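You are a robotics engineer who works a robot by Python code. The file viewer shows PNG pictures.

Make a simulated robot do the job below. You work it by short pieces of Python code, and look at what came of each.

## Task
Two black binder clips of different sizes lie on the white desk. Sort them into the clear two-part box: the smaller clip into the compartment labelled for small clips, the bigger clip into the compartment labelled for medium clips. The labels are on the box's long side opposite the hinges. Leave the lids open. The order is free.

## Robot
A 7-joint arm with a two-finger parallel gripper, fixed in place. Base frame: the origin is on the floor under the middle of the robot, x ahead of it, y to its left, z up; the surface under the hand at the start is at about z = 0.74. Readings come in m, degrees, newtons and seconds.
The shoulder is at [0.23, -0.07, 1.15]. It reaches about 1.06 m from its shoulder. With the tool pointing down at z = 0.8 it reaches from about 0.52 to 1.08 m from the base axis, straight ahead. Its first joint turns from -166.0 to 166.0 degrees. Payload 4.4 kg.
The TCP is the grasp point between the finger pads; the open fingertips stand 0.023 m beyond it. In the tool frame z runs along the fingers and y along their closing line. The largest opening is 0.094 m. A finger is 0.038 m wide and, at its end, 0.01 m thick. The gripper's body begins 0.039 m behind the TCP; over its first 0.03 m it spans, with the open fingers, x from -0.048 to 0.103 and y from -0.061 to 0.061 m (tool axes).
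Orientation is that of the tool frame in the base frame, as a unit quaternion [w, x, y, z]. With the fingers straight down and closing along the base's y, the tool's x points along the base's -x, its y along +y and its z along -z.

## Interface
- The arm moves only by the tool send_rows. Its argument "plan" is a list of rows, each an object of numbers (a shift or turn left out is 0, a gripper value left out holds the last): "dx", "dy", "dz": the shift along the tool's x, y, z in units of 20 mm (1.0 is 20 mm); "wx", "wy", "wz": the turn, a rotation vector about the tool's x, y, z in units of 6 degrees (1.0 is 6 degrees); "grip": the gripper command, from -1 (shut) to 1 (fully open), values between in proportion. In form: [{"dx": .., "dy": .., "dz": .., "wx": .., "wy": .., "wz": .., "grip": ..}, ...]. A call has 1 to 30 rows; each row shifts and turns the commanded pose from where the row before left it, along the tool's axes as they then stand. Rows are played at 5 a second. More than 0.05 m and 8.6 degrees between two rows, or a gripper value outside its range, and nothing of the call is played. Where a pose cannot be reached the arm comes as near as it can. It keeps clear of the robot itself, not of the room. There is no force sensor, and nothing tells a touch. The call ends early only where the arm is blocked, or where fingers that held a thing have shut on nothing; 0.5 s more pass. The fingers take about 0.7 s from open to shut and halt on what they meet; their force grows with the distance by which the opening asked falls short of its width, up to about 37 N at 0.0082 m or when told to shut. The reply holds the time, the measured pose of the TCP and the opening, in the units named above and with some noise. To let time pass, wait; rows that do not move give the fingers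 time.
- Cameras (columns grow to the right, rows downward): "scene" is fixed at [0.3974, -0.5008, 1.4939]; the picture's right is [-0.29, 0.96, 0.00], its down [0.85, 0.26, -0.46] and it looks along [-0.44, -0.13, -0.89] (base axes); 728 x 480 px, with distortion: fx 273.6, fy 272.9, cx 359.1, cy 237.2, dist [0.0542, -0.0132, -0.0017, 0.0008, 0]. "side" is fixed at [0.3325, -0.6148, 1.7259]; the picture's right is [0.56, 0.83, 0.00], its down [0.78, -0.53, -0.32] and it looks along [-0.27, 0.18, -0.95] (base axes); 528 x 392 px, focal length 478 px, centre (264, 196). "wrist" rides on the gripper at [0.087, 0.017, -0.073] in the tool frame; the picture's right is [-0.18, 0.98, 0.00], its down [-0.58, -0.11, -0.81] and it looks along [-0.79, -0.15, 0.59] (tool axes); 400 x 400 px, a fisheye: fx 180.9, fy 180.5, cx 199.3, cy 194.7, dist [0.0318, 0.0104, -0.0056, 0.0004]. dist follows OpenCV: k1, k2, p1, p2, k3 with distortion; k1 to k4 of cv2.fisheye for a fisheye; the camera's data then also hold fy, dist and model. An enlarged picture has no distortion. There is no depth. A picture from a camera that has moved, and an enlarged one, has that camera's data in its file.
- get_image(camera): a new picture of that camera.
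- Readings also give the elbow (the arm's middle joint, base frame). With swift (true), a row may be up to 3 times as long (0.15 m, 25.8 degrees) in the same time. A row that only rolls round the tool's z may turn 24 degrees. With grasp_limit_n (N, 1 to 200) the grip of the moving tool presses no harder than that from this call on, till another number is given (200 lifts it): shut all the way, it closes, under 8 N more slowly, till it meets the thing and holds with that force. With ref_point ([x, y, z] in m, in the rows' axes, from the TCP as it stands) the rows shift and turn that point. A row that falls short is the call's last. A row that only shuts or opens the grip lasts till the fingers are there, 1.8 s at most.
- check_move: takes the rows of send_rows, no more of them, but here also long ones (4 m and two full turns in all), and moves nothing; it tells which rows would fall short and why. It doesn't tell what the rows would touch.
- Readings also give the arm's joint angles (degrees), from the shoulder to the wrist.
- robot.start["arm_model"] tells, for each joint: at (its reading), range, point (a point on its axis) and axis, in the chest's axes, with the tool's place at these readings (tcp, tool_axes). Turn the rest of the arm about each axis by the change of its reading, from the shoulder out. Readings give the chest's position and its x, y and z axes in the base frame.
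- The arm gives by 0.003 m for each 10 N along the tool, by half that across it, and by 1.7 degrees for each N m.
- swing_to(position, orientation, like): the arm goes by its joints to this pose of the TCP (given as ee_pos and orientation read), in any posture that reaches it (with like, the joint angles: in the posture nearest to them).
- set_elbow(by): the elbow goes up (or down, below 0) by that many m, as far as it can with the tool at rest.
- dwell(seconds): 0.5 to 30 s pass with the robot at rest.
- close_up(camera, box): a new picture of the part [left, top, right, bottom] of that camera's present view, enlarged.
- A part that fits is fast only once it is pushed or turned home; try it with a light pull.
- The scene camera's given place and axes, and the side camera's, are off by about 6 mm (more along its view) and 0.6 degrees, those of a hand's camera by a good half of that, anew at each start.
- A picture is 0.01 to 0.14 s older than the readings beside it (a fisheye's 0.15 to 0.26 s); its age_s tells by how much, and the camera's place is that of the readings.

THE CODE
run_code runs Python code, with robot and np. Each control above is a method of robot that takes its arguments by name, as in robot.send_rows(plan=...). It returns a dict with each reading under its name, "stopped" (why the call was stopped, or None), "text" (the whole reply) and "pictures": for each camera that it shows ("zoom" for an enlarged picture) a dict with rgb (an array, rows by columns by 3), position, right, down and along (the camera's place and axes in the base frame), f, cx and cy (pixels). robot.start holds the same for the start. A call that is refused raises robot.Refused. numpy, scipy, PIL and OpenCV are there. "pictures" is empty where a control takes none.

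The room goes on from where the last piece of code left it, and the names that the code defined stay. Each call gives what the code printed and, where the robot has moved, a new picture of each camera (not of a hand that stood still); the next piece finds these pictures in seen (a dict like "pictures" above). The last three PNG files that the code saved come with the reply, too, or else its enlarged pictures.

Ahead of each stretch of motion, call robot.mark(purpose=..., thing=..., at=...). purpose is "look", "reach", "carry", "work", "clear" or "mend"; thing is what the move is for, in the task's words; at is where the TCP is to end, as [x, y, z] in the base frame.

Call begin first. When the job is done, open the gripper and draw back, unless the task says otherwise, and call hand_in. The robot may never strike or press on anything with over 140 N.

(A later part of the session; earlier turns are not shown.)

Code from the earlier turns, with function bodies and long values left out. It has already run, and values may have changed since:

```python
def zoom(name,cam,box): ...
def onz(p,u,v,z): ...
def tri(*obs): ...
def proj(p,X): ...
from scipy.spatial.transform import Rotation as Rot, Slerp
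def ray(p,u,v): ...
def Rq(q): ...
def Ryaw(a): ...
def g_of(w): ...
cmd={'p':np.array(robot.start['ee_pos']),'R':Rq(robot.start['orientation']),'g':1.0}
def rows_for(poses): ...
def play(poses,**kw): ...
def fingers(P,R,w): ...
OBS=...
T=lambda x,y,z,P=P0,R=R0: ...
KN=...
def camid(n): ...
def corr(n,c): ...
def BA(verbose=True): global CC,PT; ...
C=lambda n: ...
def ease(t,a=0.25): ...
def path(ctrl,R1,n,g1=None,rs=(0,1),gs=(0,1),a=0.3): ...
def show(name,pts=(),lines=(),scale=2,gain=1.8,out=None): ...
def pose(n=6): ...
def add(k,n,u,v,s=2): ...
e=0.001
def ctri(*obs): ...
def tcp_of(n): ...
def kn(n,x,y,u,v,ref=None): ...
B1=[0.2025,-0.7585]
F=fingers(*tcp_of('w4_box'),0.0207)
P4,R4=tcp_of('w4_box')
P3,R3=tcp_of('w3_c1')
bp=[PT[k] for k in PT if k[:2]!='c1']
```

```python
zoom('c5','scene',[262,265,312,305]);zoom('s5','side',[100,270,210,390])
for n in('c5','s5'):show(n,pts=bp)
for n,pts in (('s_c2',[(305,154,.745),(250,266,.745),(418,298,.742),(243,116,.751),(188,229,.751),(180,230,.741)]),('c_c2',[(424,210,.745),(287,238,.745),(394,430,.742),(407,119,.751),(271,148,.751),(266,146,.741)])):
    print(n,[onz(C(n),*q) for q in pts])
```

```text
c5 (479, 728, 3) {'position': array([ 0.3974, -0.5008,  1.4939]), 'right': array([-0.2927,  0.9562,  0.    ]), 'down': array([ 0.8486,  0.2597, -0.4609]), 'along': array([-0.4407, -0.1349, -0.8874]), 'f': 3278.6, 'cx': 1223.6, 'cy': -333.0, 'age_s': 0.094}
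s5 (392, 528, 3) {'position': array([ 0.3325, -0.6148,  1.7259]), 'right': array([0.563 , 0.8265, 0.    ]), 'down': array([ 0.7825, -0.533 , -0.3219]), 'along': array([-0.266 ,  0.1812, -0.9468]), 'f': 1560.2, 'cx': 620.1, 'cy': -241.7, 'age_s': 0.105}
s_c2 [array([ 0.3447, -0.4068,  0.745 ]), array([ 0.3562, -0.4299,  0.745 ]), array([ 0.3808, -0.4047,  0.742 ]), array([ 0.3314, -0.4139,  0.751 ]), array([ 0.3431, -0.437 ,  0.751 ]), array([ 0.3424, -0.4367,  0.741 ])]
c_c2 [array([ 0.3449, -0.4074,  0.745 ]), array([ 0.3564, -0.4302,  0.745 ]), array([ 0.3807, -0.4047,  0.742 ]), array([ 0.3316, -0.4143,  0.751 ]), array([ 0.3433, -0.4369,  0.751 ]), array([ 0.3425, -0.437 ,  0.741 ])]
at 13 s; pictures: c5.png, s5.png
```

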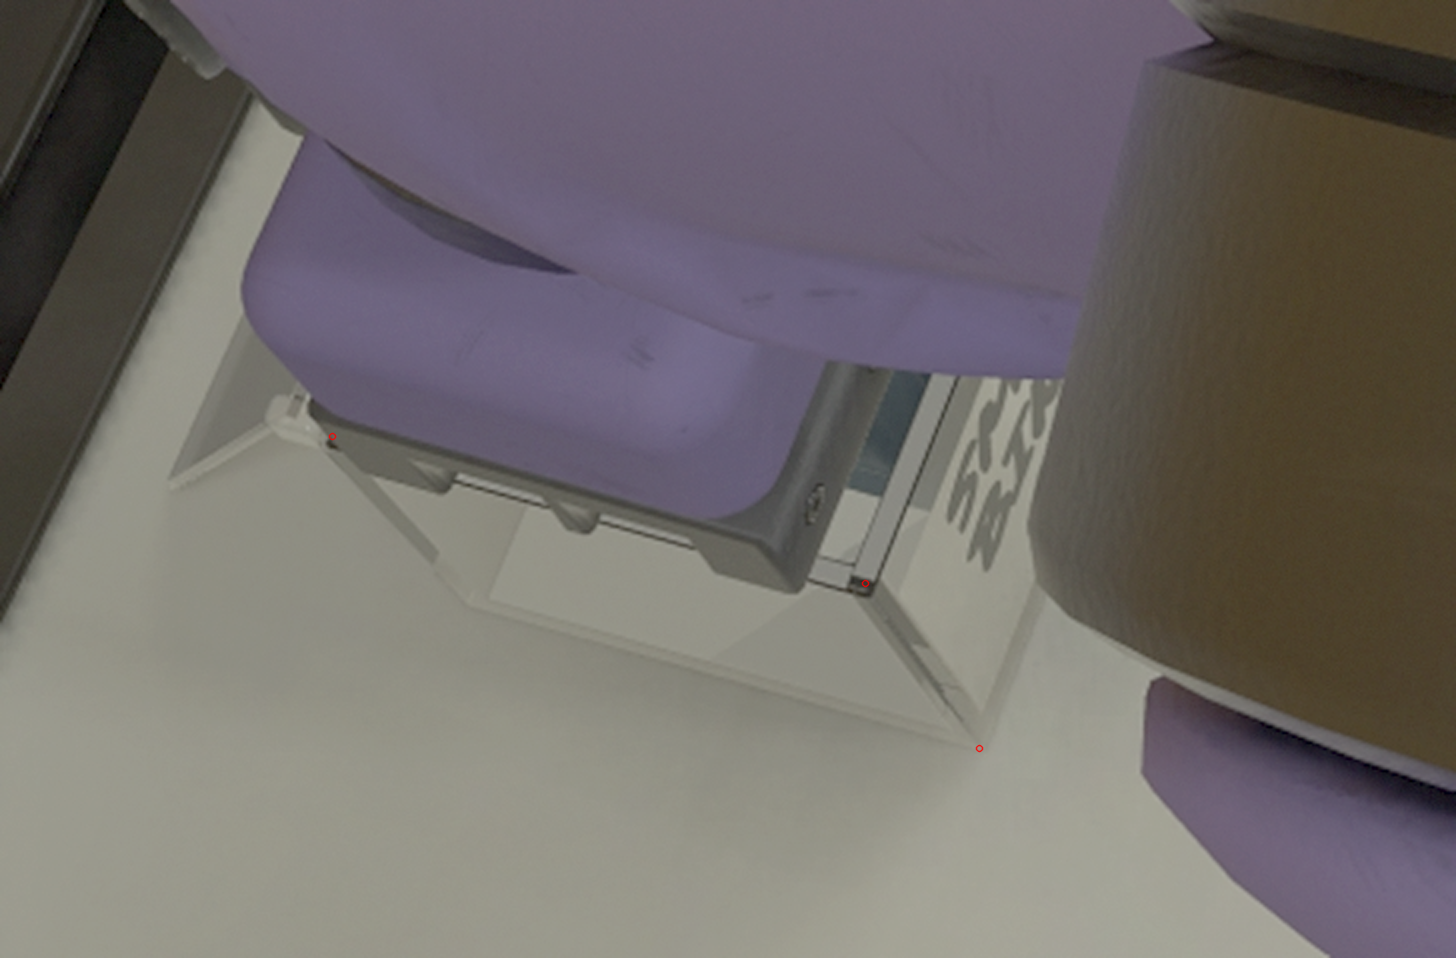

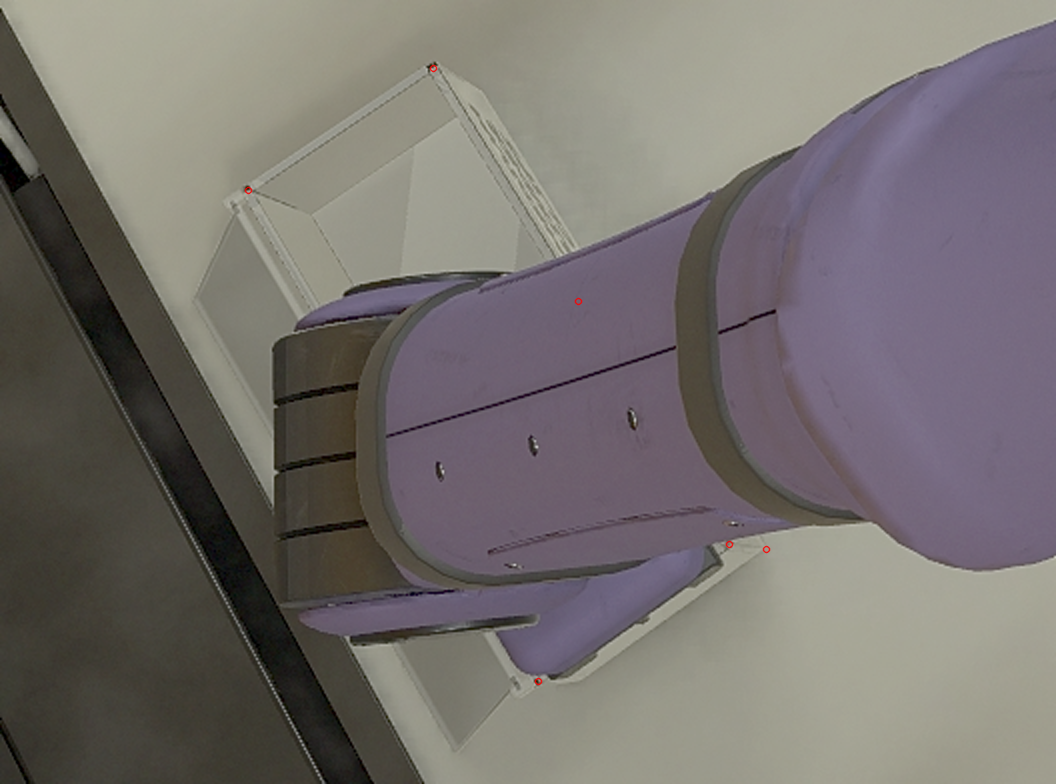

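```python
def poly(pts,R1,n,g1=None,rs=(0,1),gs=(0,1),a=0.3,rad=0.04):
    # straight legs with rounded corners
    V=[cmd['p']]+[np.array(q,float) for q in pts];B=[V[0]]
    for i in range(1,len(V)-1):
        u=V[i-1]-V[i];v=V[i+1]-V[i];ra,rb=rad[i-1]
        A=V[i]+u/np.linalg.norm(u)*ra;D=V[i]+v/np.linalg.norm(v)*rb
        B+=[(1-t)**2*A+2*t*(1-t)*V[i]+t*t*D for t in np.linspace(0,1,40)]
    B=np.array(B+[V[-1]]);L=np.r_[0,np.cumsum(np.linalg.norm(np.diff(B,axis=0),axis=1))];L/=L[-1]
    sl=Slerp([0,1],Rot.concatenate([cmd['R'],R1]));out=[]
    for k in range(1,n+1):
        s=ease(k/n,a);P=np.array([np.interp(s,L,B[:,j]) for j in range(3)])
        aa=np.clip((s-rs[0])/(rs[1]-rs[0]),0,1);b=np.clip((s-gs[0])/(gs[1]-gs[0]),0,1)
        out.append((P,sl(aa),None if g1 is None else cmd['g']+(g1-cmd['g'])*b))
    return out
p=cmd['p']+[0,0,-0.003]
r=play([(p,cmd['R'],None)])
robot.mark(purpose='clear',thing='smaller binder clip',at=list(map(float,p)))
r=play([(p,cmd['R'],g_of(0.032))])
G2=[0.3525,-0.4192]
ps=poly([[p[0],p[1],0.872],[*G2,0.85],[*G2,0.81]],Ryaw(-153.3),18,g_of(0.048),rs=(0.17,0.95),gs=(0.3,0.7),rad=[(0.035,0.06),(0.08,0.035)])
ck=robot.check_move(plan=rows_for(ps+[(np.array([*G2,z]),Ryaw(-153.3),None) for z in (0.79,0.764)]))['text'];print(ck)
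if 'every row' in ck and r['gripper_width']>0.026:
    robot.mark(purpose='reach',thing='bigger binder clip',at=[*G2,0.764])
    r=play(ps)
    zoom('w6_c2','wrist',[160,60,235,145]);zoom('s6','side',[90,270,210,390]);print(tcp_of('w6_c2')[0])
    show('w6_c2');show('s6',pts=bp)
```

```text
clock: 13.4
ee_pos: [0.202, -0.7569, 0.77]
orientation: [0.001, 0.701, 0.714, -0.002]
gripper_width: 0.0187
joint angles: [79.6, 69.7, -19.8, 83.1, 35.6, 33.2, -28.5]
elbow: [0.2984, -0.5171, 1.2751]
joints allow a turn about the tool's z of: [220.0, -210.0]
chest position: [0.2316, -0.0021, 1.1493]
chest axes: [[1.0, 0.0, -0.0008], [0.0, 1.0, 0.0016], [0.0008, -0.0016, 1.0]]
cmd [ 0.2022 -0.7585  0.7695] err [-0.0002  0.0016  0.0005] [-0.2438  0.0784 -0.1472]
clock: 14.1
ee_pos: [0.2025, -0.7573, 0.7691]
orientation: [0.0, 0.701, 0.714, -0.001]
gripper_width: 0.0317
joint angles: [79.5, 69.7, -19.9, 83.0, 35.6, 33.4, -28.4]
elbow: [0.2984, -0.5171, 1.2751]
joints allow a turn about the tool's z of: [220.0, -210.0]
chest position: [0.2316, -0.0021, 1.1493]
chest axes: [[1.0, 0.0, -0.0008], [0.0, 1.0, 0.0016], [0.0008, -0.0016, 1.0]]
cmd [ 0.2022 -0.7585  0.7695] err [ 0.0003  0.0012 -0.0004] [-0.0818  0.0801 -0.1472]
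every row is in reach
clock: 18.2
ee_pos: [0.3527, -0.418, 0.8094]
orientation: [0.003, 0.973, 0.229, 0.001]
gripper_width: 0.0467
joint angles: [92.4, 55.8, 22.6, 137.2, 59.7, -21.5, 16.2]
elbow: [0.2282, -0.479, 1.3793]
joints allow a turn about the tool's z of: [190.0, -350.0]
chest position: [0.2316, -0.0016, 1.1493]
chest axes: [[1.0, 0.0, -0.0008], [0.0, 1.0, 0.0012], [0.0008, -0.0012, 1.0]]
cmd [ 0.3525 -0.4192  0.81  ] err [ 0.0002  0.0012 -0.0006] [-0.3082 -0.191  -0.2124]
w6_c2 (400, 400, 3) {'position': array([ 0.4377, -0.3925,  0.8819]), 'right': array([ 0.2737, -0.9618,  0.005 ]), 'down': array([-0.571 , -0.1584,  0.8055]), 'along': array([-0.774 , -0.2234, -0.5925]), 'f': 631.6, 'cx': 207.6, 'cy': 577.6, 'age_s': 0.192}
s6 (392, 528, 3) {'position': array([ 0.3325, -0.6148,  1.7259]), 'right': array([0.563 , 0.8265, 0.    ]), 'down': array([ 0.7825, -0.533 , -0.3219]), 'along': array([-0.266 ,  0.1812, -0.9468]), 'f': 1560.2, 'cx': 636.4, 'cy': -241.7, 'age_s': 0.096}
[ 0.3525 -0.4167  0.8088]
at 18 s; pictures: scene, wrist, side, w6_c2.png, s6.png
```

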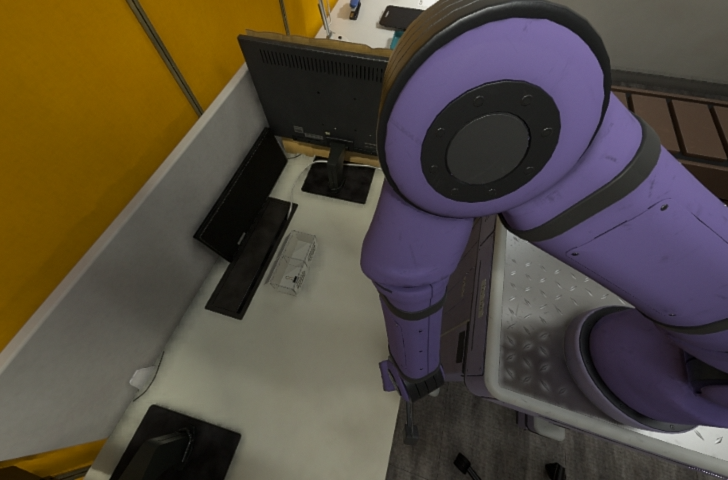

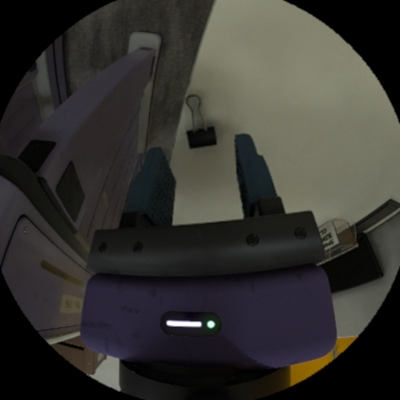

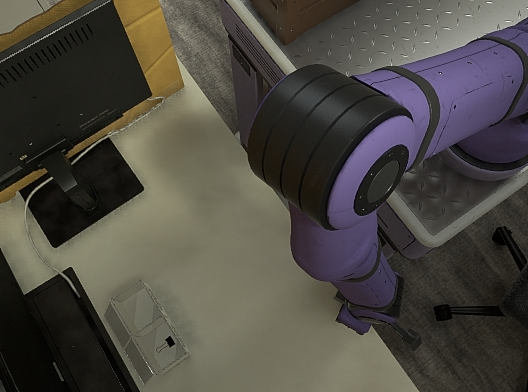

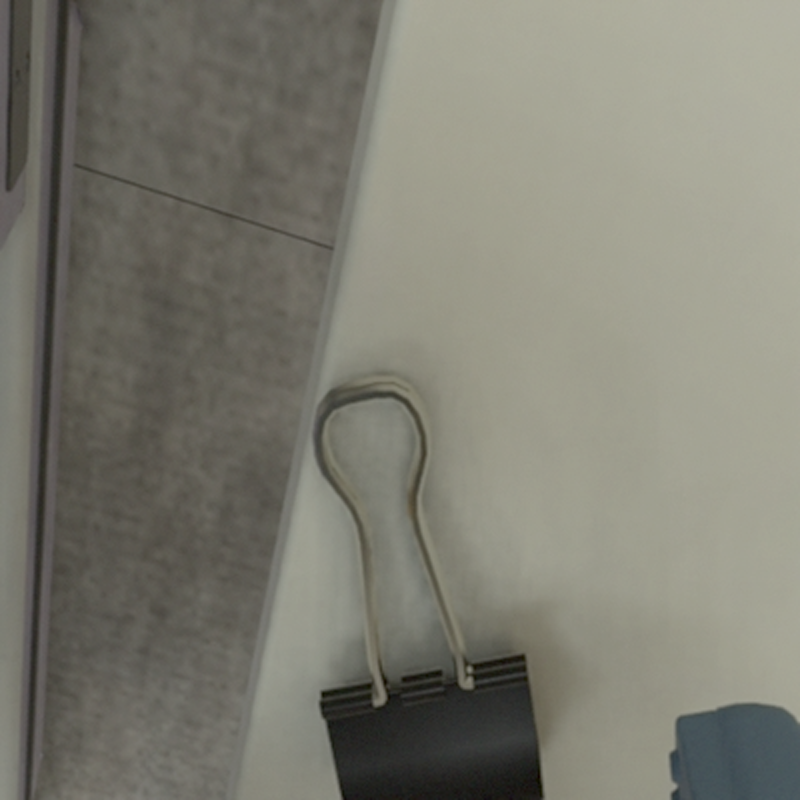

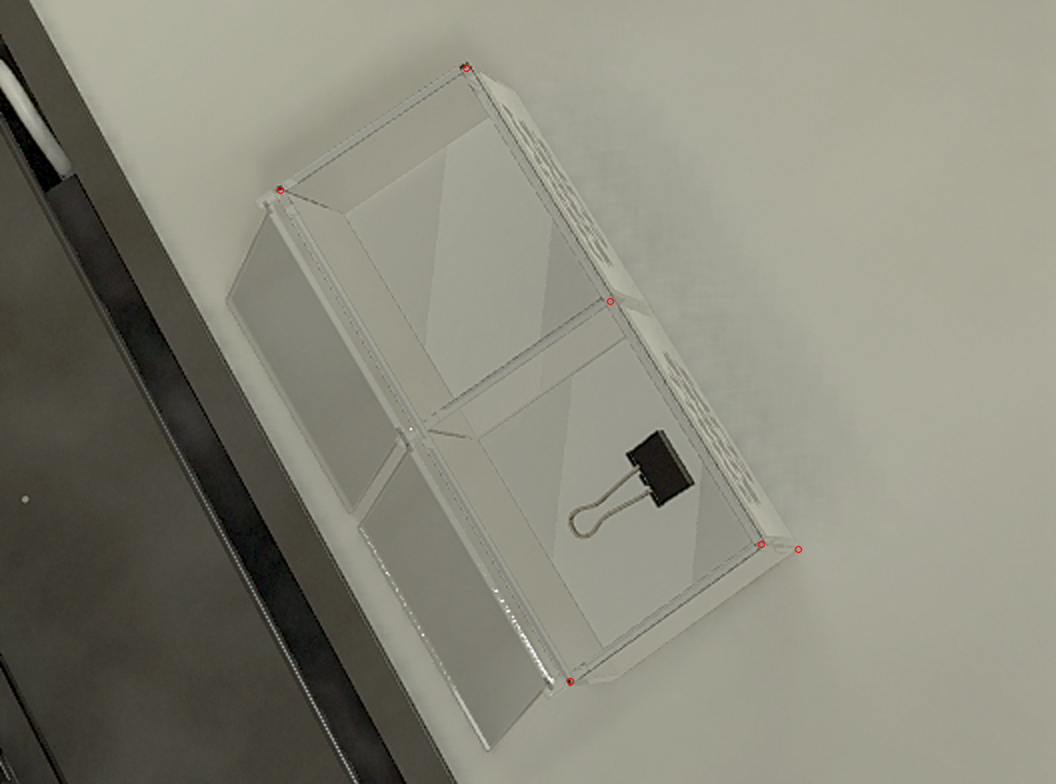

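```python
zoom('w6b','wrist',[165,88,235,158])
P6,R6=tcp_of('w6b')
c2=[onz(C('s_c2'),*q) for q in [(305,154,.745),(250,266,.745),(418,298,.742),(243,116,.751),(188,229,.751)]]
show('w6b',pts=c2)
for nm,X in (('wa',ctri(('w6_c2',379/2,699/2),('s_c2',288,186),('c_c2',385,215))),('wb',ctri(('w6_c2',465/2,683/2),('s_c2',266,232),('c_c2',326,228))),('tip',ctri(('w6_c2',365/2,385/2),('s_c2',415,296),('c_c2',394,426)))):
    print(nm,X,R6.inv().apply(X-P6))
for X in c2:print(R6.inv().apply(X-P6))
a,b=onz(C('w6_c2'),321/2,692/2,.742),onz(C('w6_c2'),524/2,654/2,.742);print(R6.inv().apply(a-P6),R6.inv().apply(b-P6))
```

```text
w6b (400, 400, 3) {'position': array([ 0.4377, -0.3925,  0.8819]), 'right': array([ 0.2737, -0.9618,  0.005 ]), 'down': array([-0.571 , -0.1584,  0.8055]), 'along': array([-0.774 , -0.2234, -0.5925]), 'f': 861.3, 'cx': 195.8, 'cy': 577.0, 'age_s': 0.192}
wa [ 0.3476 -0.4131  0.7429] [-0.0028 -0.0059  0.0658]
wb [ 0.3525 -0.4226  0.7427] [-0.0028  0.0049  0.066 ]
tip [ 0.3799 -0.4036  0.7377] [0.0303 0.0002 0.0711]
[-0.0025 -0.0127  0.0637]
[-0.0027  0.0131  0.0638]
[0.0306 0.0016 0.0668]
[-0.0177 -0.0123  0.0577]
[-0.0176  0.0136  0.0578]
[-0.0011 -0.0137  0.0667] [-0.0009  0.0114  0.0668]
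at 18 s; pictures: w6b.png
```

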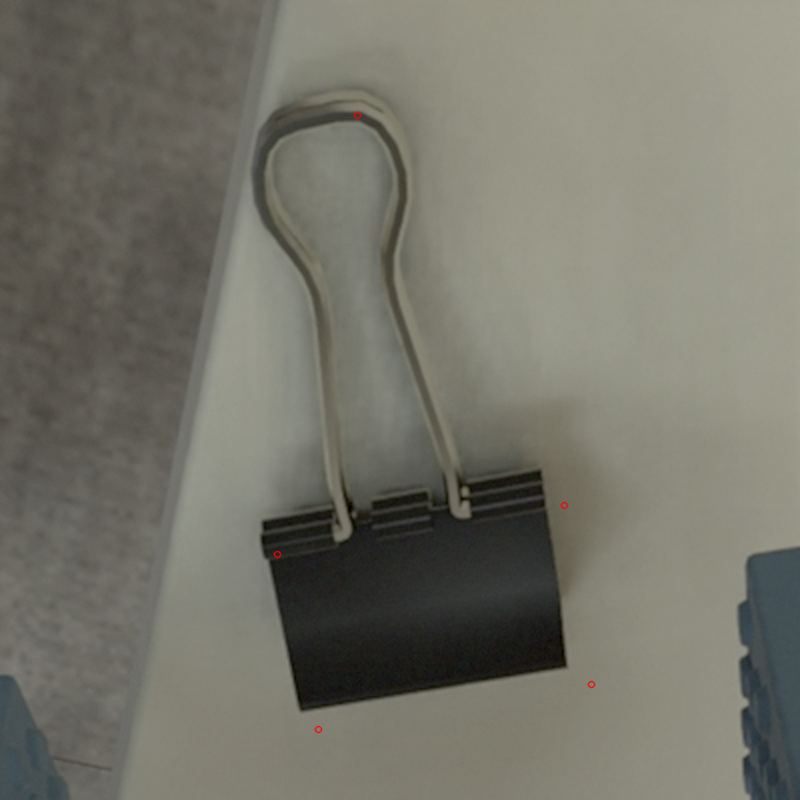

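```python
tg=cmd['p']+R6.apply([-0.0005,-0.001,0]);tg[2]=0.763
robot.mark(purpose='reach',thing='bigger binder clip',at=list(map(float,tg)))
r=play(path([[tg[0],tg[1],0.79],tg],cmd['R'],6,g_of(0.041)))
zoom('w7','wrist',[145,100,255,210]);P7,R7=tcp_of('w7');print(P7)
show('w7',lines=fingers(P7,R7,r['gripper_width']+2*e))
```

```text
clock: 20.0
ee_pos: [0.3526, -0.4189, 0.7633]
orientation: [0.0, 0.973, 0.23, 0.001]
gripper_width: 0.0409
joint angles: [94.1, 63.3, 23.5, 134.2, 54.8, -25.7, 18.3]
elbow: [0.2152, -0.5034, 1.3263]
joints allow a turn about the tool's z of: [190.0, -360.0]
chest position: [0.2316, -0.0017, 1.1493]
chest axes: [[1.0, 0.0, -0.0009], [0.0, 1.0, 0.0012], [0.0009, -0.0012, 1.0]]
cmd [ 0.3516 -0.4185  0.763 ] err [ 0.001  -0.0004  0.0003] [ 0.0265 -0.1115 -0.1008]
w7 (400, 400, 3) {'position': array([ 0.4383, -0.3931,  0.8359]), 'right': array([ 0.2754, -0.9613, -0.0004]), 'down': array([-0.5682, -0.1631,  0.8066]), 'along': array([-0.7755, -0.2219, -0.5911]), 'f': 584.0, 'cx': 197.1, 'cy': 347.0, 'age_s': 0.195}
[ 0.3529 -0.4171  0.7629]
at 20 s; pictures: scene, wrist, side, w7.png
```

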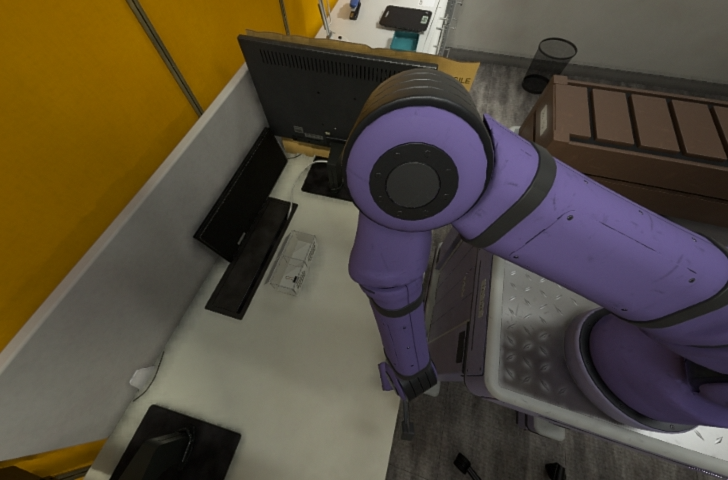

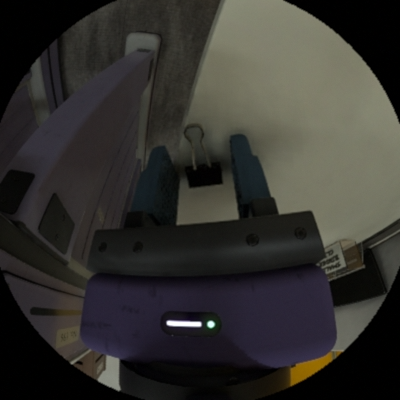

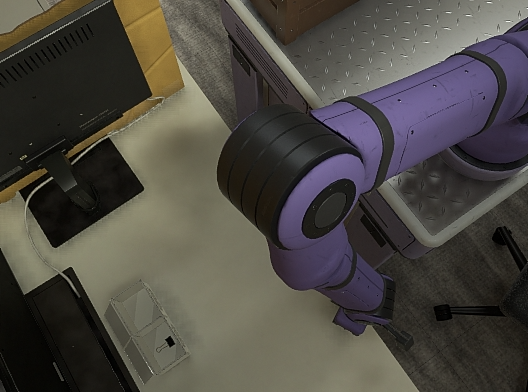

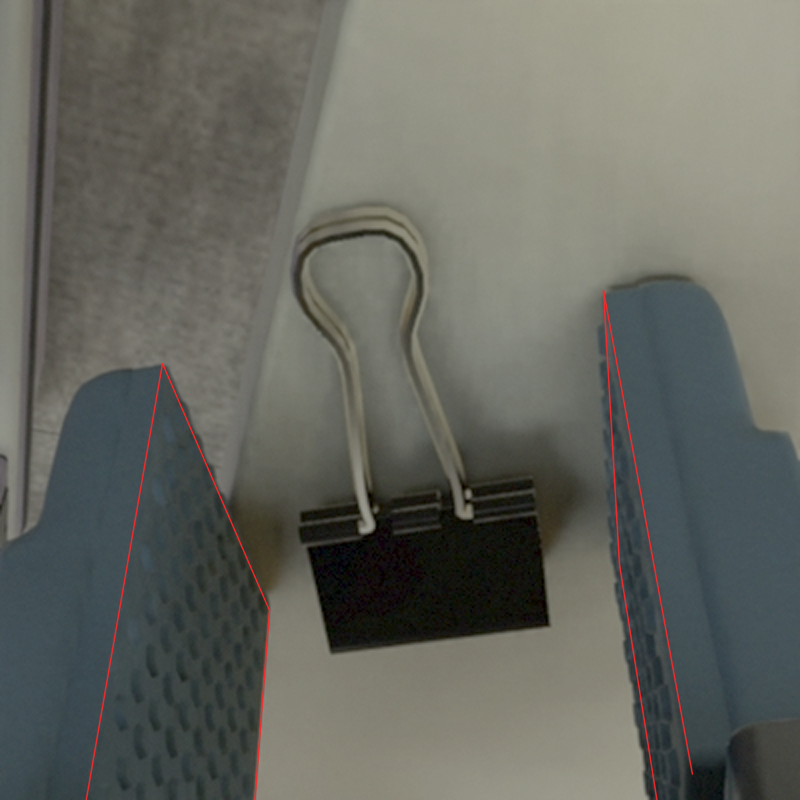

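```python
for nm,obs in (('ta',[('w7',331/2,652/2),('w6b',301/2,710/2),('s_c2',243,116),('c_c2',407,119)]),('tb',[('w7',549/2,626/2),('w6b',567/2,666/2),('s_c2',188,229),('c_c2',271,148)]),('tip',[('w7',352/2,222/2),('w6b',317/2,110/2),('s_c2',415,296),('c_c2',394,426)])):
    X=ctri(*obs);print(nm,X,R7.inv().apply(X-P7))
r=play([(cmd['p'],cmd['R'],-1.0)],grasp_limit_n=15)
zoom('w8','wrist',[145,100,255,210]);show('w8')
```

```text
ta [ 0.3313 -0.4133  0.7486] [-0.0176 -0.0132  0.0143]
tb [ 0.3429 -0.4362  0.7487] [-0.0176  0.0125  0.0142]
tip [ 0.3798 -0.4036  0.7391] [0.03   0.0001 0.0238]
clock: 21.2
ee_pos: [0.3522, -0.4186, 0.7633]
orientation: [0.0, 0.973, 0.23, 0.0]
gripper_width: 0.0252
joint angles: [94.1, 63.3, 23.5, 134.2, 54.7, -25.9, 18.4]
elbow: [0.2152, -0.5034, 1.3263]
joints allow a turn about the tool's z of: [190.0, -360.0]
chest position: [0.2316, -0.0017, 1.1493]
chest axes: [[1.0, 0.0, -0.0009], [0.0, 1.0, 0.0012], [0.0009, -0.0012, 1.0]]
cmd [ 0.3516 -0.4185  0.763 ] err [ 0.0006 -0.0001  0.0003] [-0.      0.     -0.1008]
w8 (400, 400, 3) {'position': array([ 0.438 , -0.3928,  0.8358]), 'right': array([ 0.2751, -0.9614,  0.0006]), 'down': array([-0.5669, -0.1618,  0.8077]), 'along': array([-0.7765, -0.2226, -0.5896]), 'f': 584.0, 'cx': 197.1, 'cy': 347.0, 'age_s': 0.197}
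at 21 s; pictures: scene, wrist, side, w8.png
```

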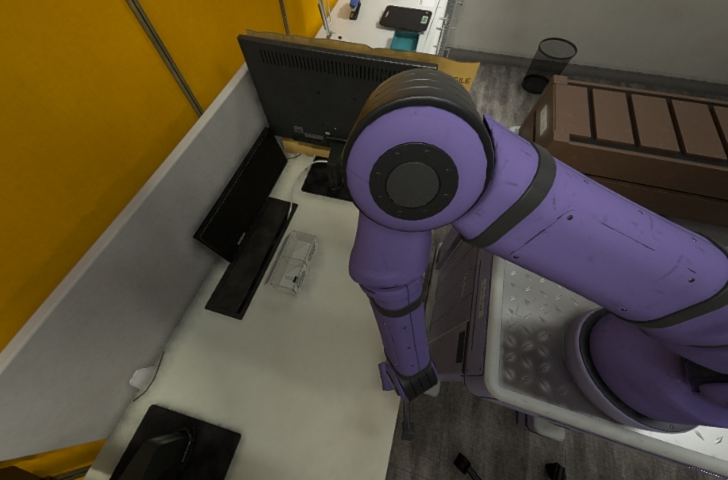

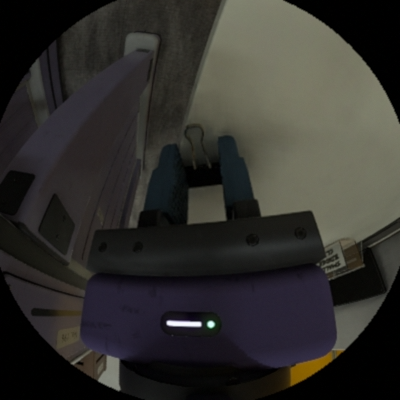

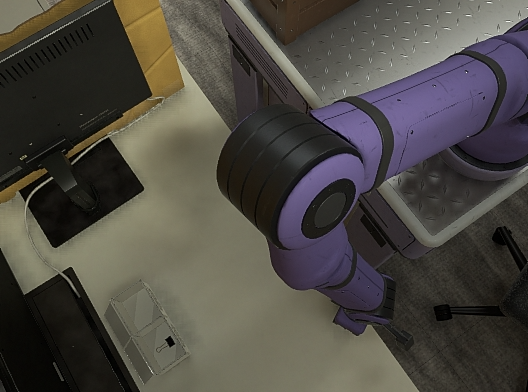

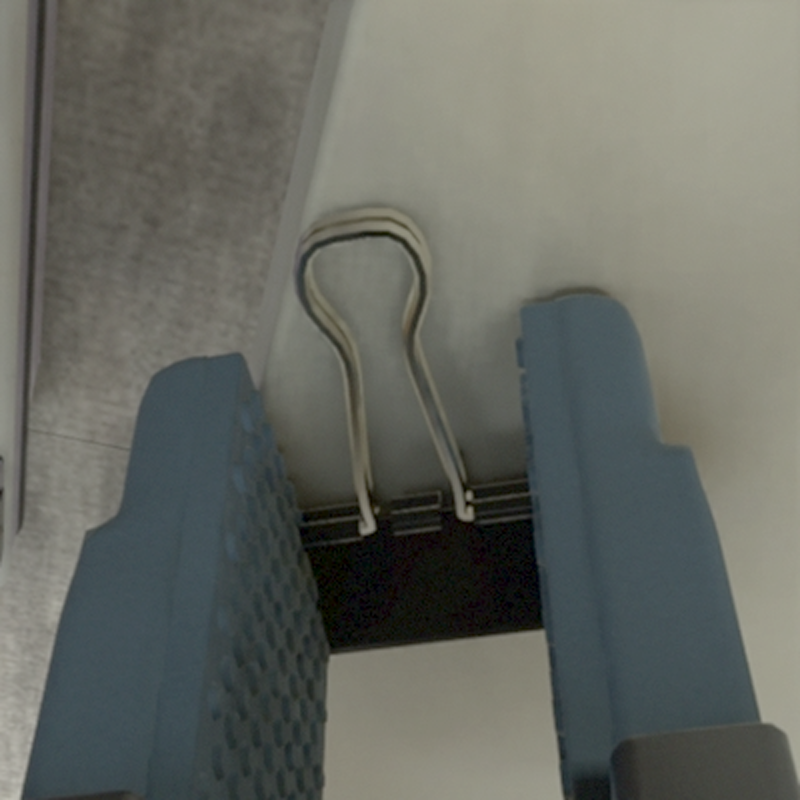

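```python
B2=[0.1198,-0.7683]
ps=path([[cmd['p'][0],cmd['p'][1],0.89],[*B2,0.925],[*B2,0.840]],Ryaw(-89.0),16,rs=(0.07,0.92))
ck=robot.check_move(plan=rows_for(ps+[(np.array([*B2,z]),Ryaw(-89.0),None) for z in (0.80,0.769)]))['text'];print(ck)
if 'every row' in ck:
    robot.mark(purpose='carry',thing='bigger binder clip to the compartment labelled for medium clips',at=[*B2,0.769])
    r=play(ps)
    zoom('w9','wrist',[115,85,285,215]);zoom('s9','side',[90,270,210,390]);P9,R9=tcp_of('w9');print(P9)
    for k in PT:
        if k[:2]!='c1':print(k,R9.inv().apply(PT[k]-P9))
    show('w9',pts=bp,lines=fingers(P9,R9,0.0272),scale=3)
```

```text
every row is in reach
clock: 24.8
ee_pos: [0.1194, -0.7678, 0.8412]
orientation: [0.002, 0.7, 0.714, 0.0]
gripper_width: 0.0251
joint angles: [87.0, 63.9, -19.4, 82.6, 29.0, 38.5, -30.4]
elbow: [0.2413, -0.5054, 1.3197]
joints allow a turn about the tool's z of: [220.0, -200.0]
chest position: [0.2314, -0.0021, 1.1493]
chest axes: [[1.0, -0.0001, -0.0007], [0.0001, 1.0, 0.0016], [0.0007, -0.0016, 1.0]]
cmd [ 0.1198 -0.7683  0.84  ] err [-0.0004  0.0005  0.0012] [-0.1607 -0.1635  0.1345]
w9 (400, 400, 3) {'position': array([ 0.1339, -0.6788,  0.9131]), 'right': array([ 0.9863, -0.165 ,  0.0015]), 'down': array([-0.0988, -0.583 ,  0.8064]), 'along': array([-0.1321, -0.7956, -0.5913]), 'f': 349.1, 'cx': 197.9, 'cy': 308.1, 'age_s': 0.222}
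s9 (392, 528, 3) {'position': array([ 0.3325, -0.6148,  1.7259]), 'right': array([0.563 , 0.8265, 0.    ]), 'down': array([ 0.7825, -0.533 , -0.3219]), 'along': array([-0.266 ,  0.1812, -0.9468]), 'f': 1560.2, 'cx': 636.4, 'cy': -241.7, 'age_s': 0.126}
[ 0.119  -0.7662  0.8401]
rim_ml [ 0.0363 -0.041   0.0392]
rim_mh [-0.0263 -0.0419  0.0395]
rim_cl [0.0358 0.0415 0.039 ]
rim_sl [0.0351 0.1234 0.0408]
bot_sl [0.0365 0.1249 0.0999]
rim_sh [-0.0279  0.1232  0.041 ]
at 25 s; pictures: scene, wrist, side, s9.png, w9.png
```

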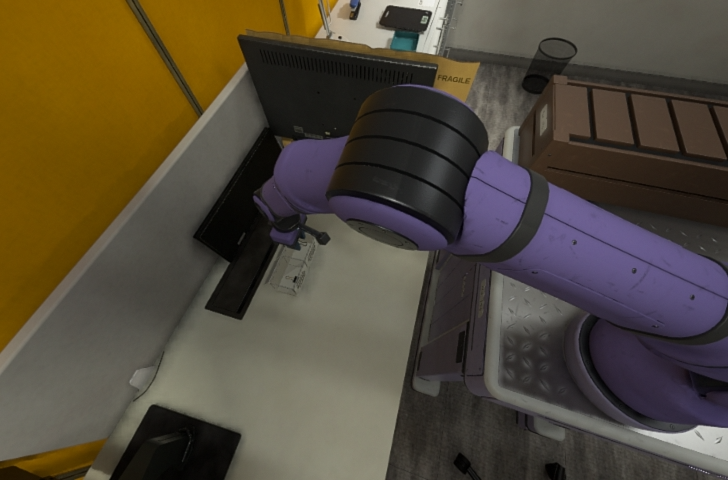

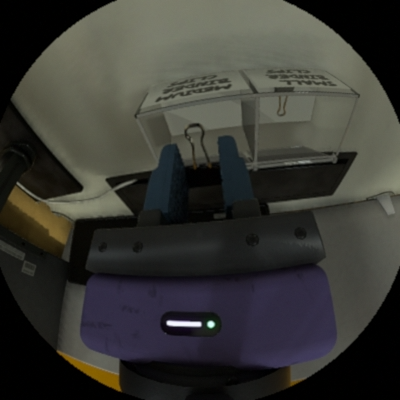

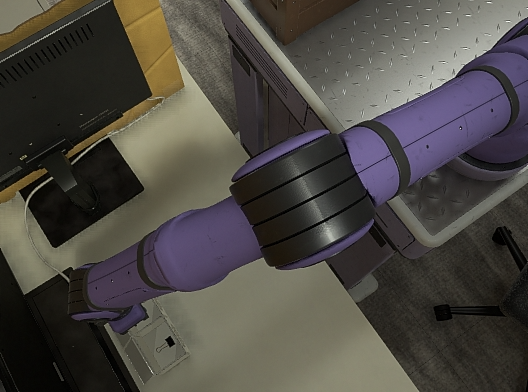

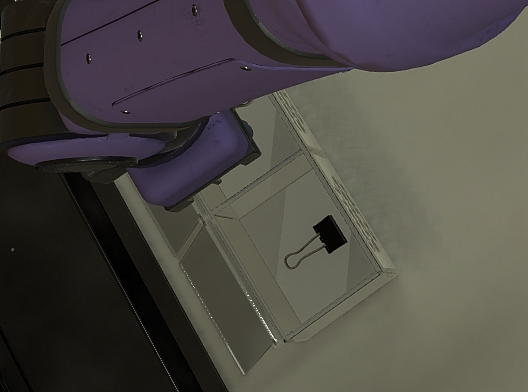

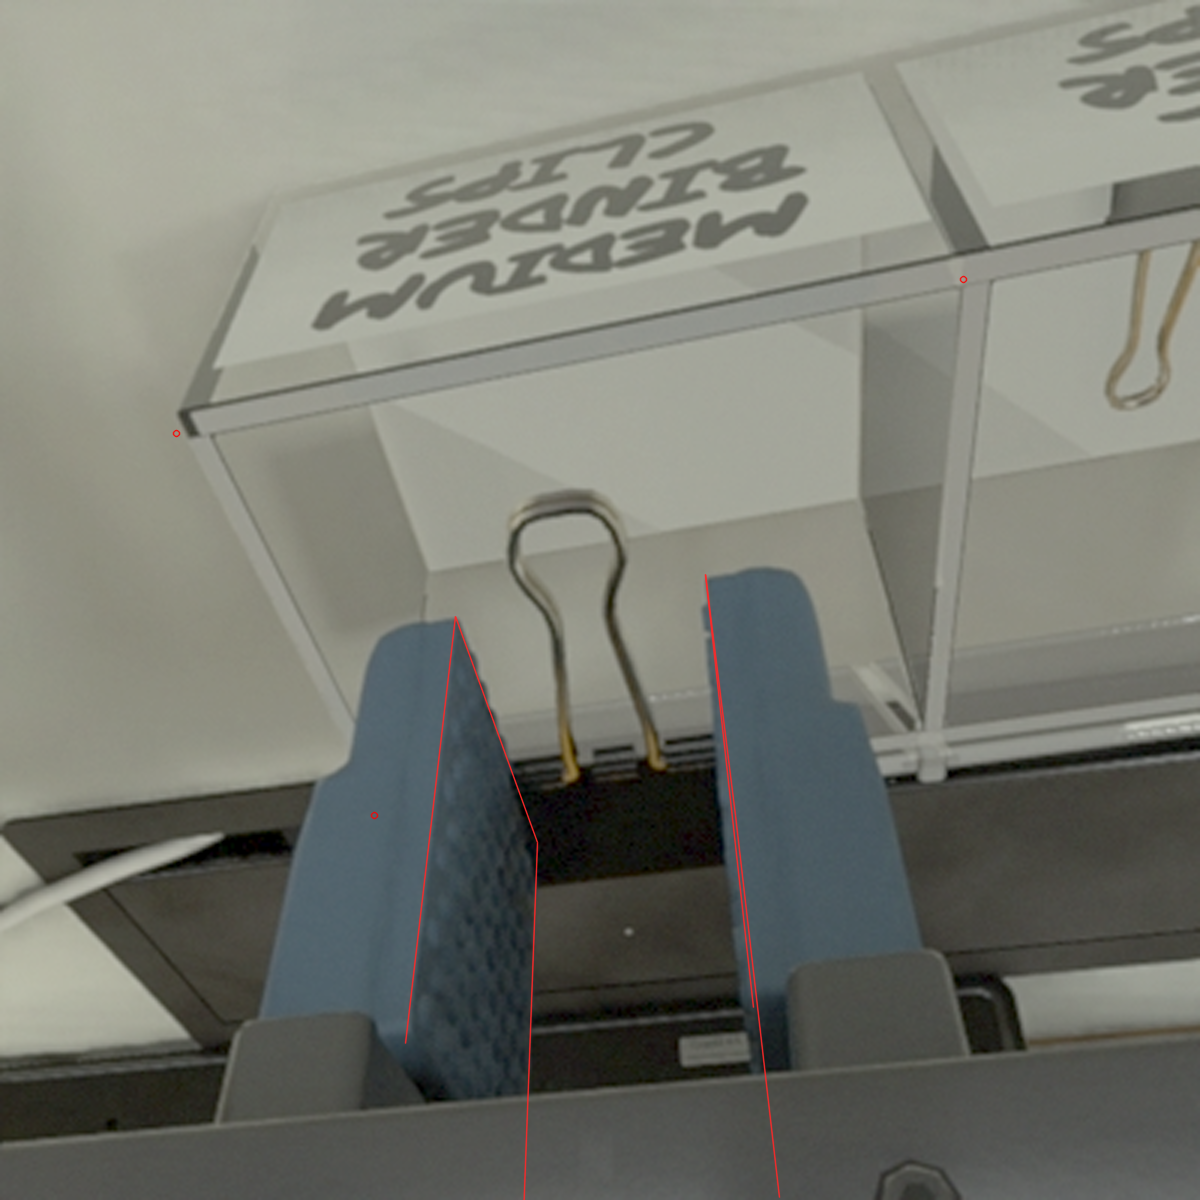

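```python
for z in (0.799,0.800,0.801):
    print(z,[R9.inv().apply(onz(C('w9'),u/3,v/3,z)-P9) for u,v in((212,434),(961,287),(922,731))])
print('floor',[R9.inv().apply(onz(C('w9'),u/3,v/3,0.7425)-P9) for u,v in((428,571),(861,497))])
zoom('c9','scene',[262,215,332,300]);show('c9',pts=bp,lines=fingers(P9,R9,0.0272))
```

```text
0.799 [array([ 0.0346, -0.038 ,  0.041 ]), array([0.0341, 0.0419, 0.0412]), array([-0.0266,  0.0416,  0.0412])]
0.8 [array([ 0.035 , -0.0376,  0.04  ]), array([0.0346, 0.0417, 0.0402]), array([-0.0256,  0.0413,  0.0402])]
0.801 [array([ 0.0355, -0.0371,  0.039 ]), array([0.035 , 0.0415, 0.0392]), array([-0.0246,  0.0411,  0.0392])]
floor [array([-0.0238, -0.0377,  0.0975]), array([-0.0243,  0.0415,  0.0977])]
c9 (479, 728, 3) {'position': array([ 0.3974, -0.5008,  1.4939]), 'right': array([-0.2927,  0.9562,  0.    ]), 'down': array([ 0.8486,  0.2597, -0.4609]), 'along': array([-0.4407, -0.1349, -0.8874]), 'f': 1540.2, 'cx': 711.9, 'cy': 125.1, 'age_s': 0.115}
at 25 s; pictures: c9.png
```

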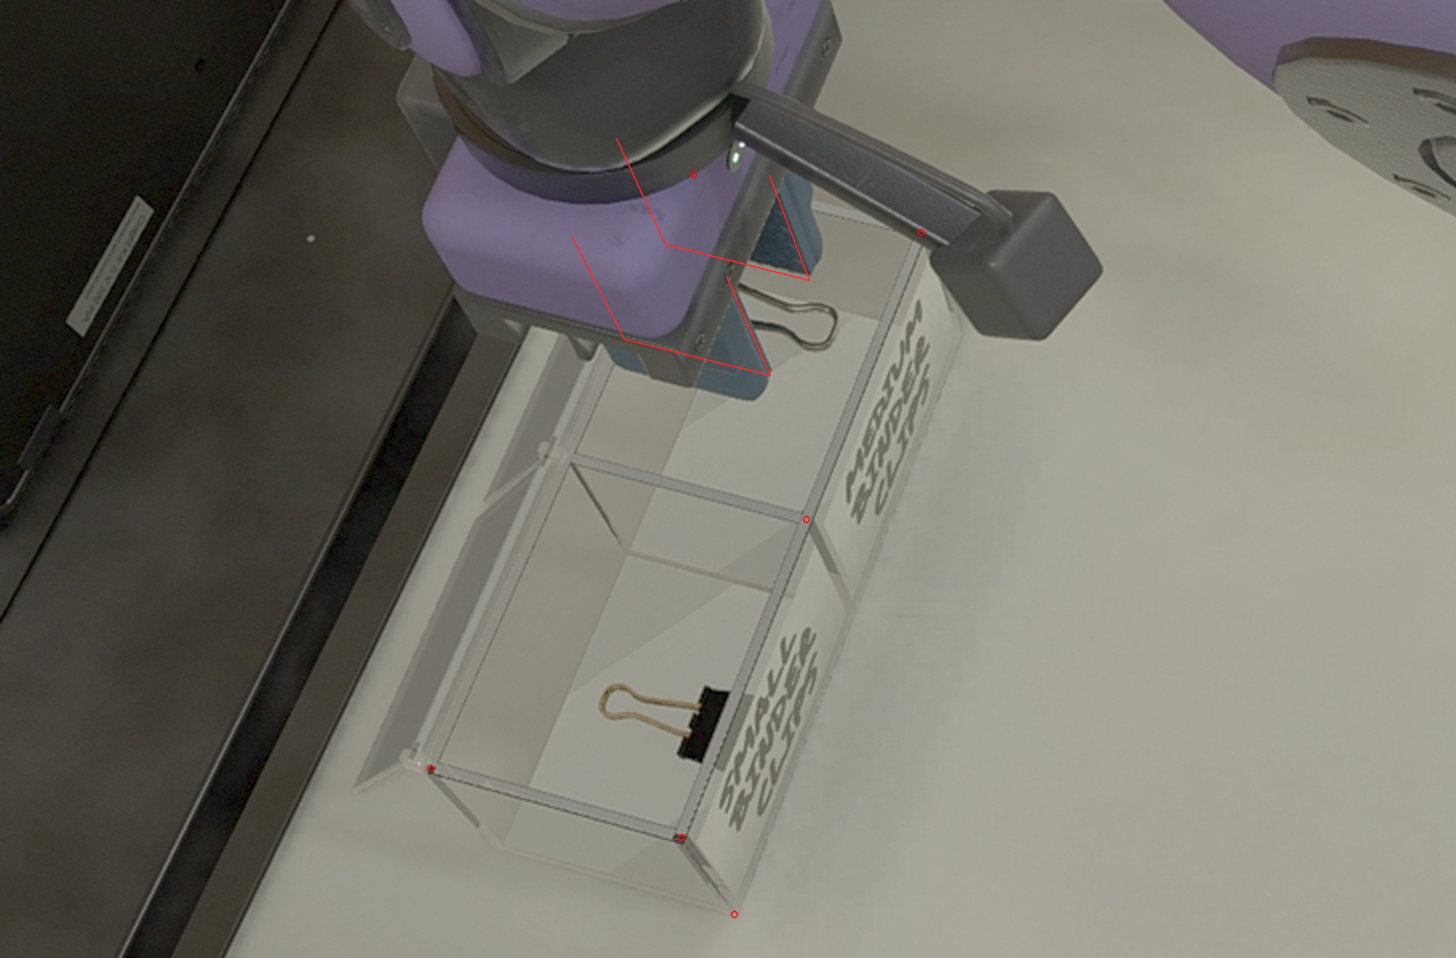

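```python
tg=np.array([B2[0]+0.001,B2[1]-0.0008,0.7695])
r=play(path([[tg[0],tg[1],0.83],tg],cmd['R'],9))
zoom('c10','scene',[262,215,332,300]);zoom('w10','wrist',[110,100,310,270]);print(tcp_of('w10')[0]);show('c10',pts=bp);show('w10',pts=bp)
```

```text
clock: 26.9
ee_pos: [0.1203, -0.7685, 0.7707]
orientation: [0.001, 0.7, 0.714, 0.001]
gripper_width: 0.0251
joint angles: [88.2, 70.7, -17.5, 78.8, 29.9, 35.0, -30.5]
elbow: [0.2318, -0.5246, 1.2649]
joints allow a turn about the tool's z of: [220.0, -200.0]
chest position: [0.2314, -0.0021, 1.1493]
chest axes: [[1.0, 0.0, -0.0007], [0.0, 1.0, 0.0016], [0.0007, -0.0016, 1.0]]
cmd [ 0.1208 -0.7691  0.7695] err [-0.0005  0.0006  0.0012] [ 0.0014 -0.1621  0.1345]
c10 (479, 728, 3) {'position': array([ 0.3974, -0.5008,  1.4939]), 'right': array([-0.2927,  0.9562,  0.    ]), 'down': array([ 0.8486,  0.2597, -0.4609]), 'along': array([-0.4407, -0.1349, -0.8874]), 'f': 1540.2, 'cx': 711.9, 'cy': 125.1, 'age_s': 0.065}
w10 (400, 400, 3) {'position': array([ 0.1352, -0.6793,  0.8429]), 'right': array([ 0.9863, -0.1648,  0.0024]), 'down': array([-0.0995, -0.5834,  0.806 ]), 'along': array([-0.1315, -0.7953, -0.5919]), 'f': 296.4, 'cx': 173.6, 'cy': 222.6, 'age_s': 0.206}
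[ 0.1204 -0.7666  0.7698]
at 27 s; pictures: scene, wrist, side, c10.png, w10.png
```

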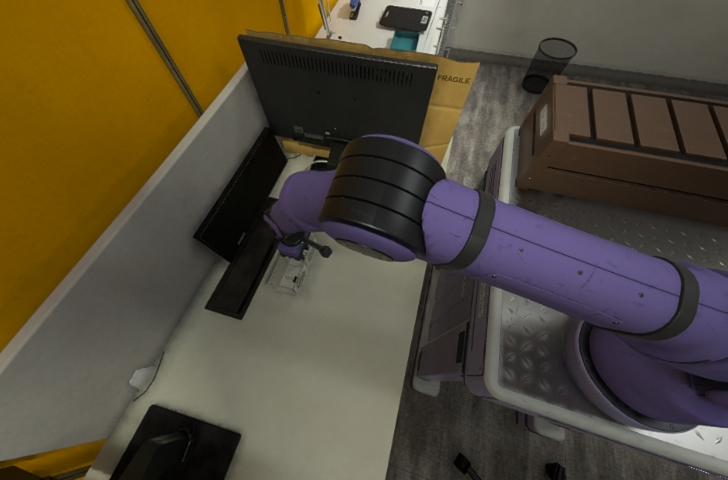

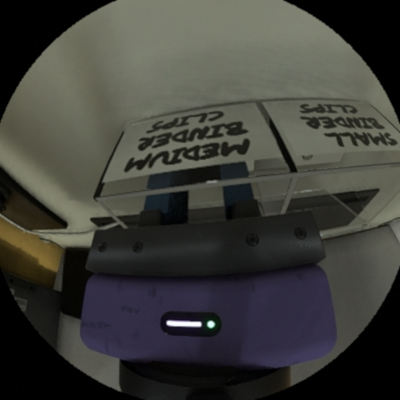

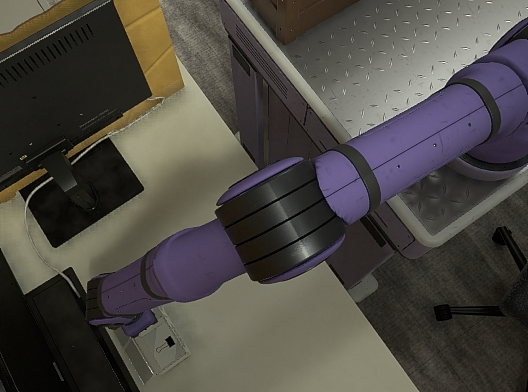

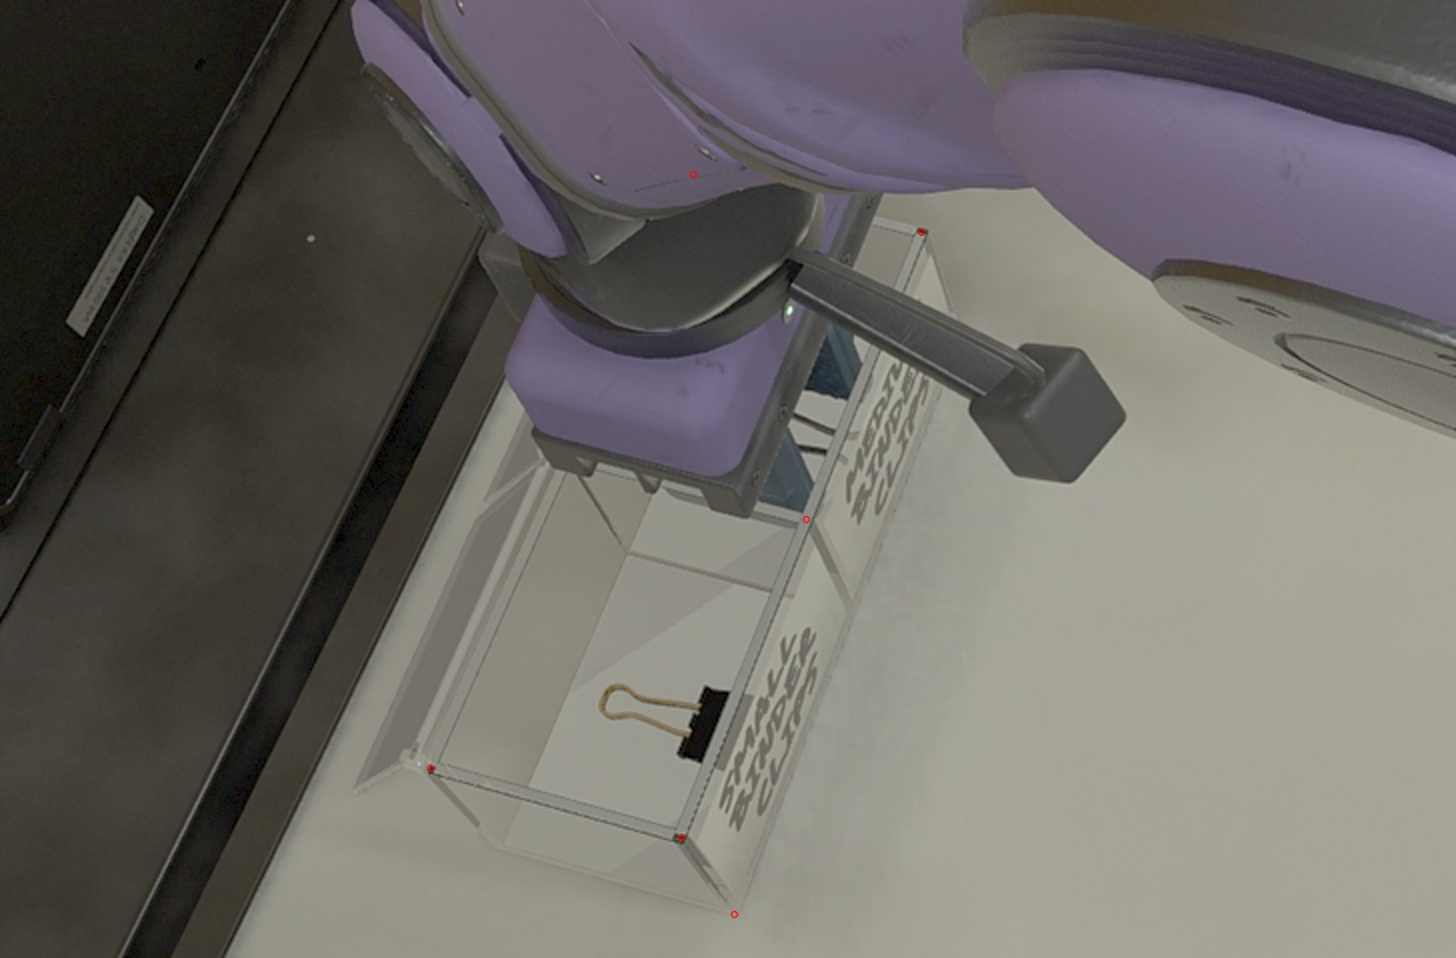

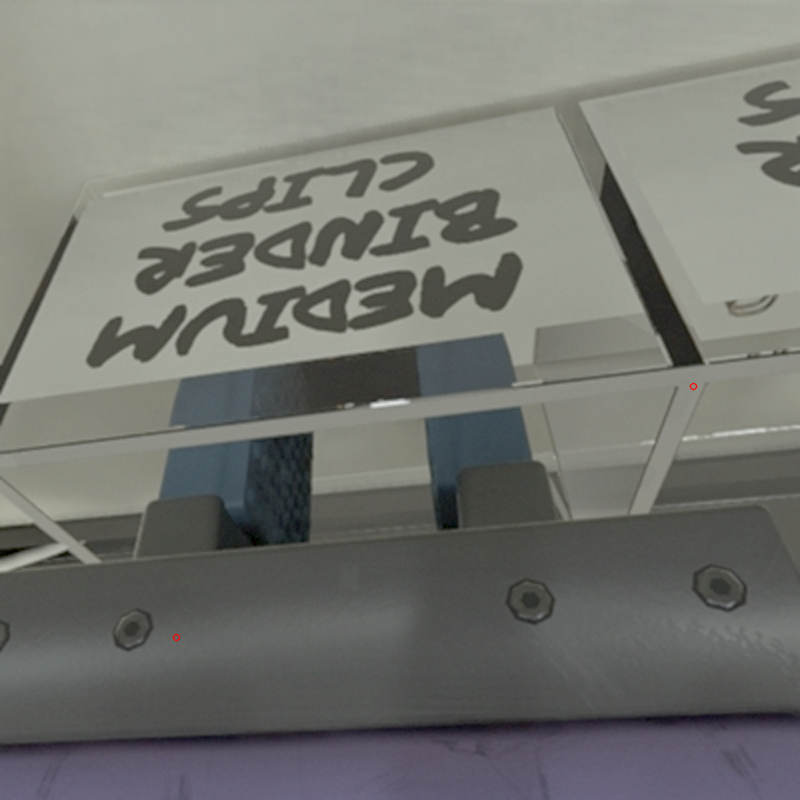

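```python
p=cmd['p'].copy();END=[0.09,-0.67,0.94]
robot.mark(purpose='clear',thing='bigger binder clip',at=END)
r=play([(p,cmd['R'],g_of(0.036))])
if r['gripper_width']>0.031:
    r=play(poly([[p[0],p[1],0.885],END],cmd['R'],12,1.0,gs=(0.5,1.0),rad=[(0.04,0.05)],a=0.35))
zoom('c11','scene',[255,222,335,302]);zoom('s11','side',[90,270,210,390]);show('c11',pts=bp);show('s11',pts=bp)
```

```text
clock: 27.5
ee_pos: [0.1206, -0.7684, 0.7707]
orientation: [0.0, 0.7, 0.714, 0.0]
gripper_width: 0.0363
joint angles: [88.2, 70.7, -17.5, 78.8, 29.9, 35.0, -30.4]
elbow: [0.2303, -0.5265, 1.266]
joints allow a turn about the tool's z of: [220.0, -200.0]
chest position: [0.2314, -0.0021, 1.1493]
chest axes: [[1.0, 0.0, -0.0007], [0.0, 1.0, 0.0016], [0.0007, -0.0016, 1.0]]
cmd [ 0.1208 -0.7691  0.7695] err [-0.0002  0.0007  0.0012] [0.     0.     0.1345]
clock: 30.2
ee_pos: [0.0903, -0.6704, 0.941]
orientation: [-0.002, 0.7, 0.714, -0.002]
gripper_width: 0.0929
joint angles: [87.8, 47.3, -20.9, 103.0, 27.3, 34.6, -36.5]
elbow: [0.2288, -0.4402, 1.4369]
joints allow a turn about the tool's z of: [240.0, -210.0]
chest position: [0.2314, -0.0018, 1.1493]
chest axes: [[1.0, 0.0, -0.0007], [0.0, 1.0, 0.0013], [0.0007, -0.0013, 1.0]]
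cmd [ 0.09 -0.67  0.94] err [ 0.0003 -0.0004  0.001 ] [-0.0028  0.3241  0.1345]
c11 (479, 728, 3) {'position': array([ 0.3974, -0.5008,  1.4939]), 'right': array([-0.2927,  0.9562,  0.    ]), 'down': array([ 0.8486,  0.2597, -0.4609]), 'along': array([-0.4407, -0.1349, -0.8874]), 'f': 1637.7, 'cx': 745.5, 'cy': 90.8, 'age_s': 0.103}
s11 (392, 528, 3) {'position': array([ 0.3325, -0.6148,  1.7259]), 'right': array([0.563 , 0.8265, 0.    ]), 'down': array([ 0.7825, -0.533 , -0.3219]), 'along': array([-0.266 ,  0.1812, -0.9468]), 'f': 1560.2, 'cx': 636.4, 'cy': -241.7, 'age_s': 0.114}
at 30 s; pictures: scene, wrist, side, c11.png, s11.png
```

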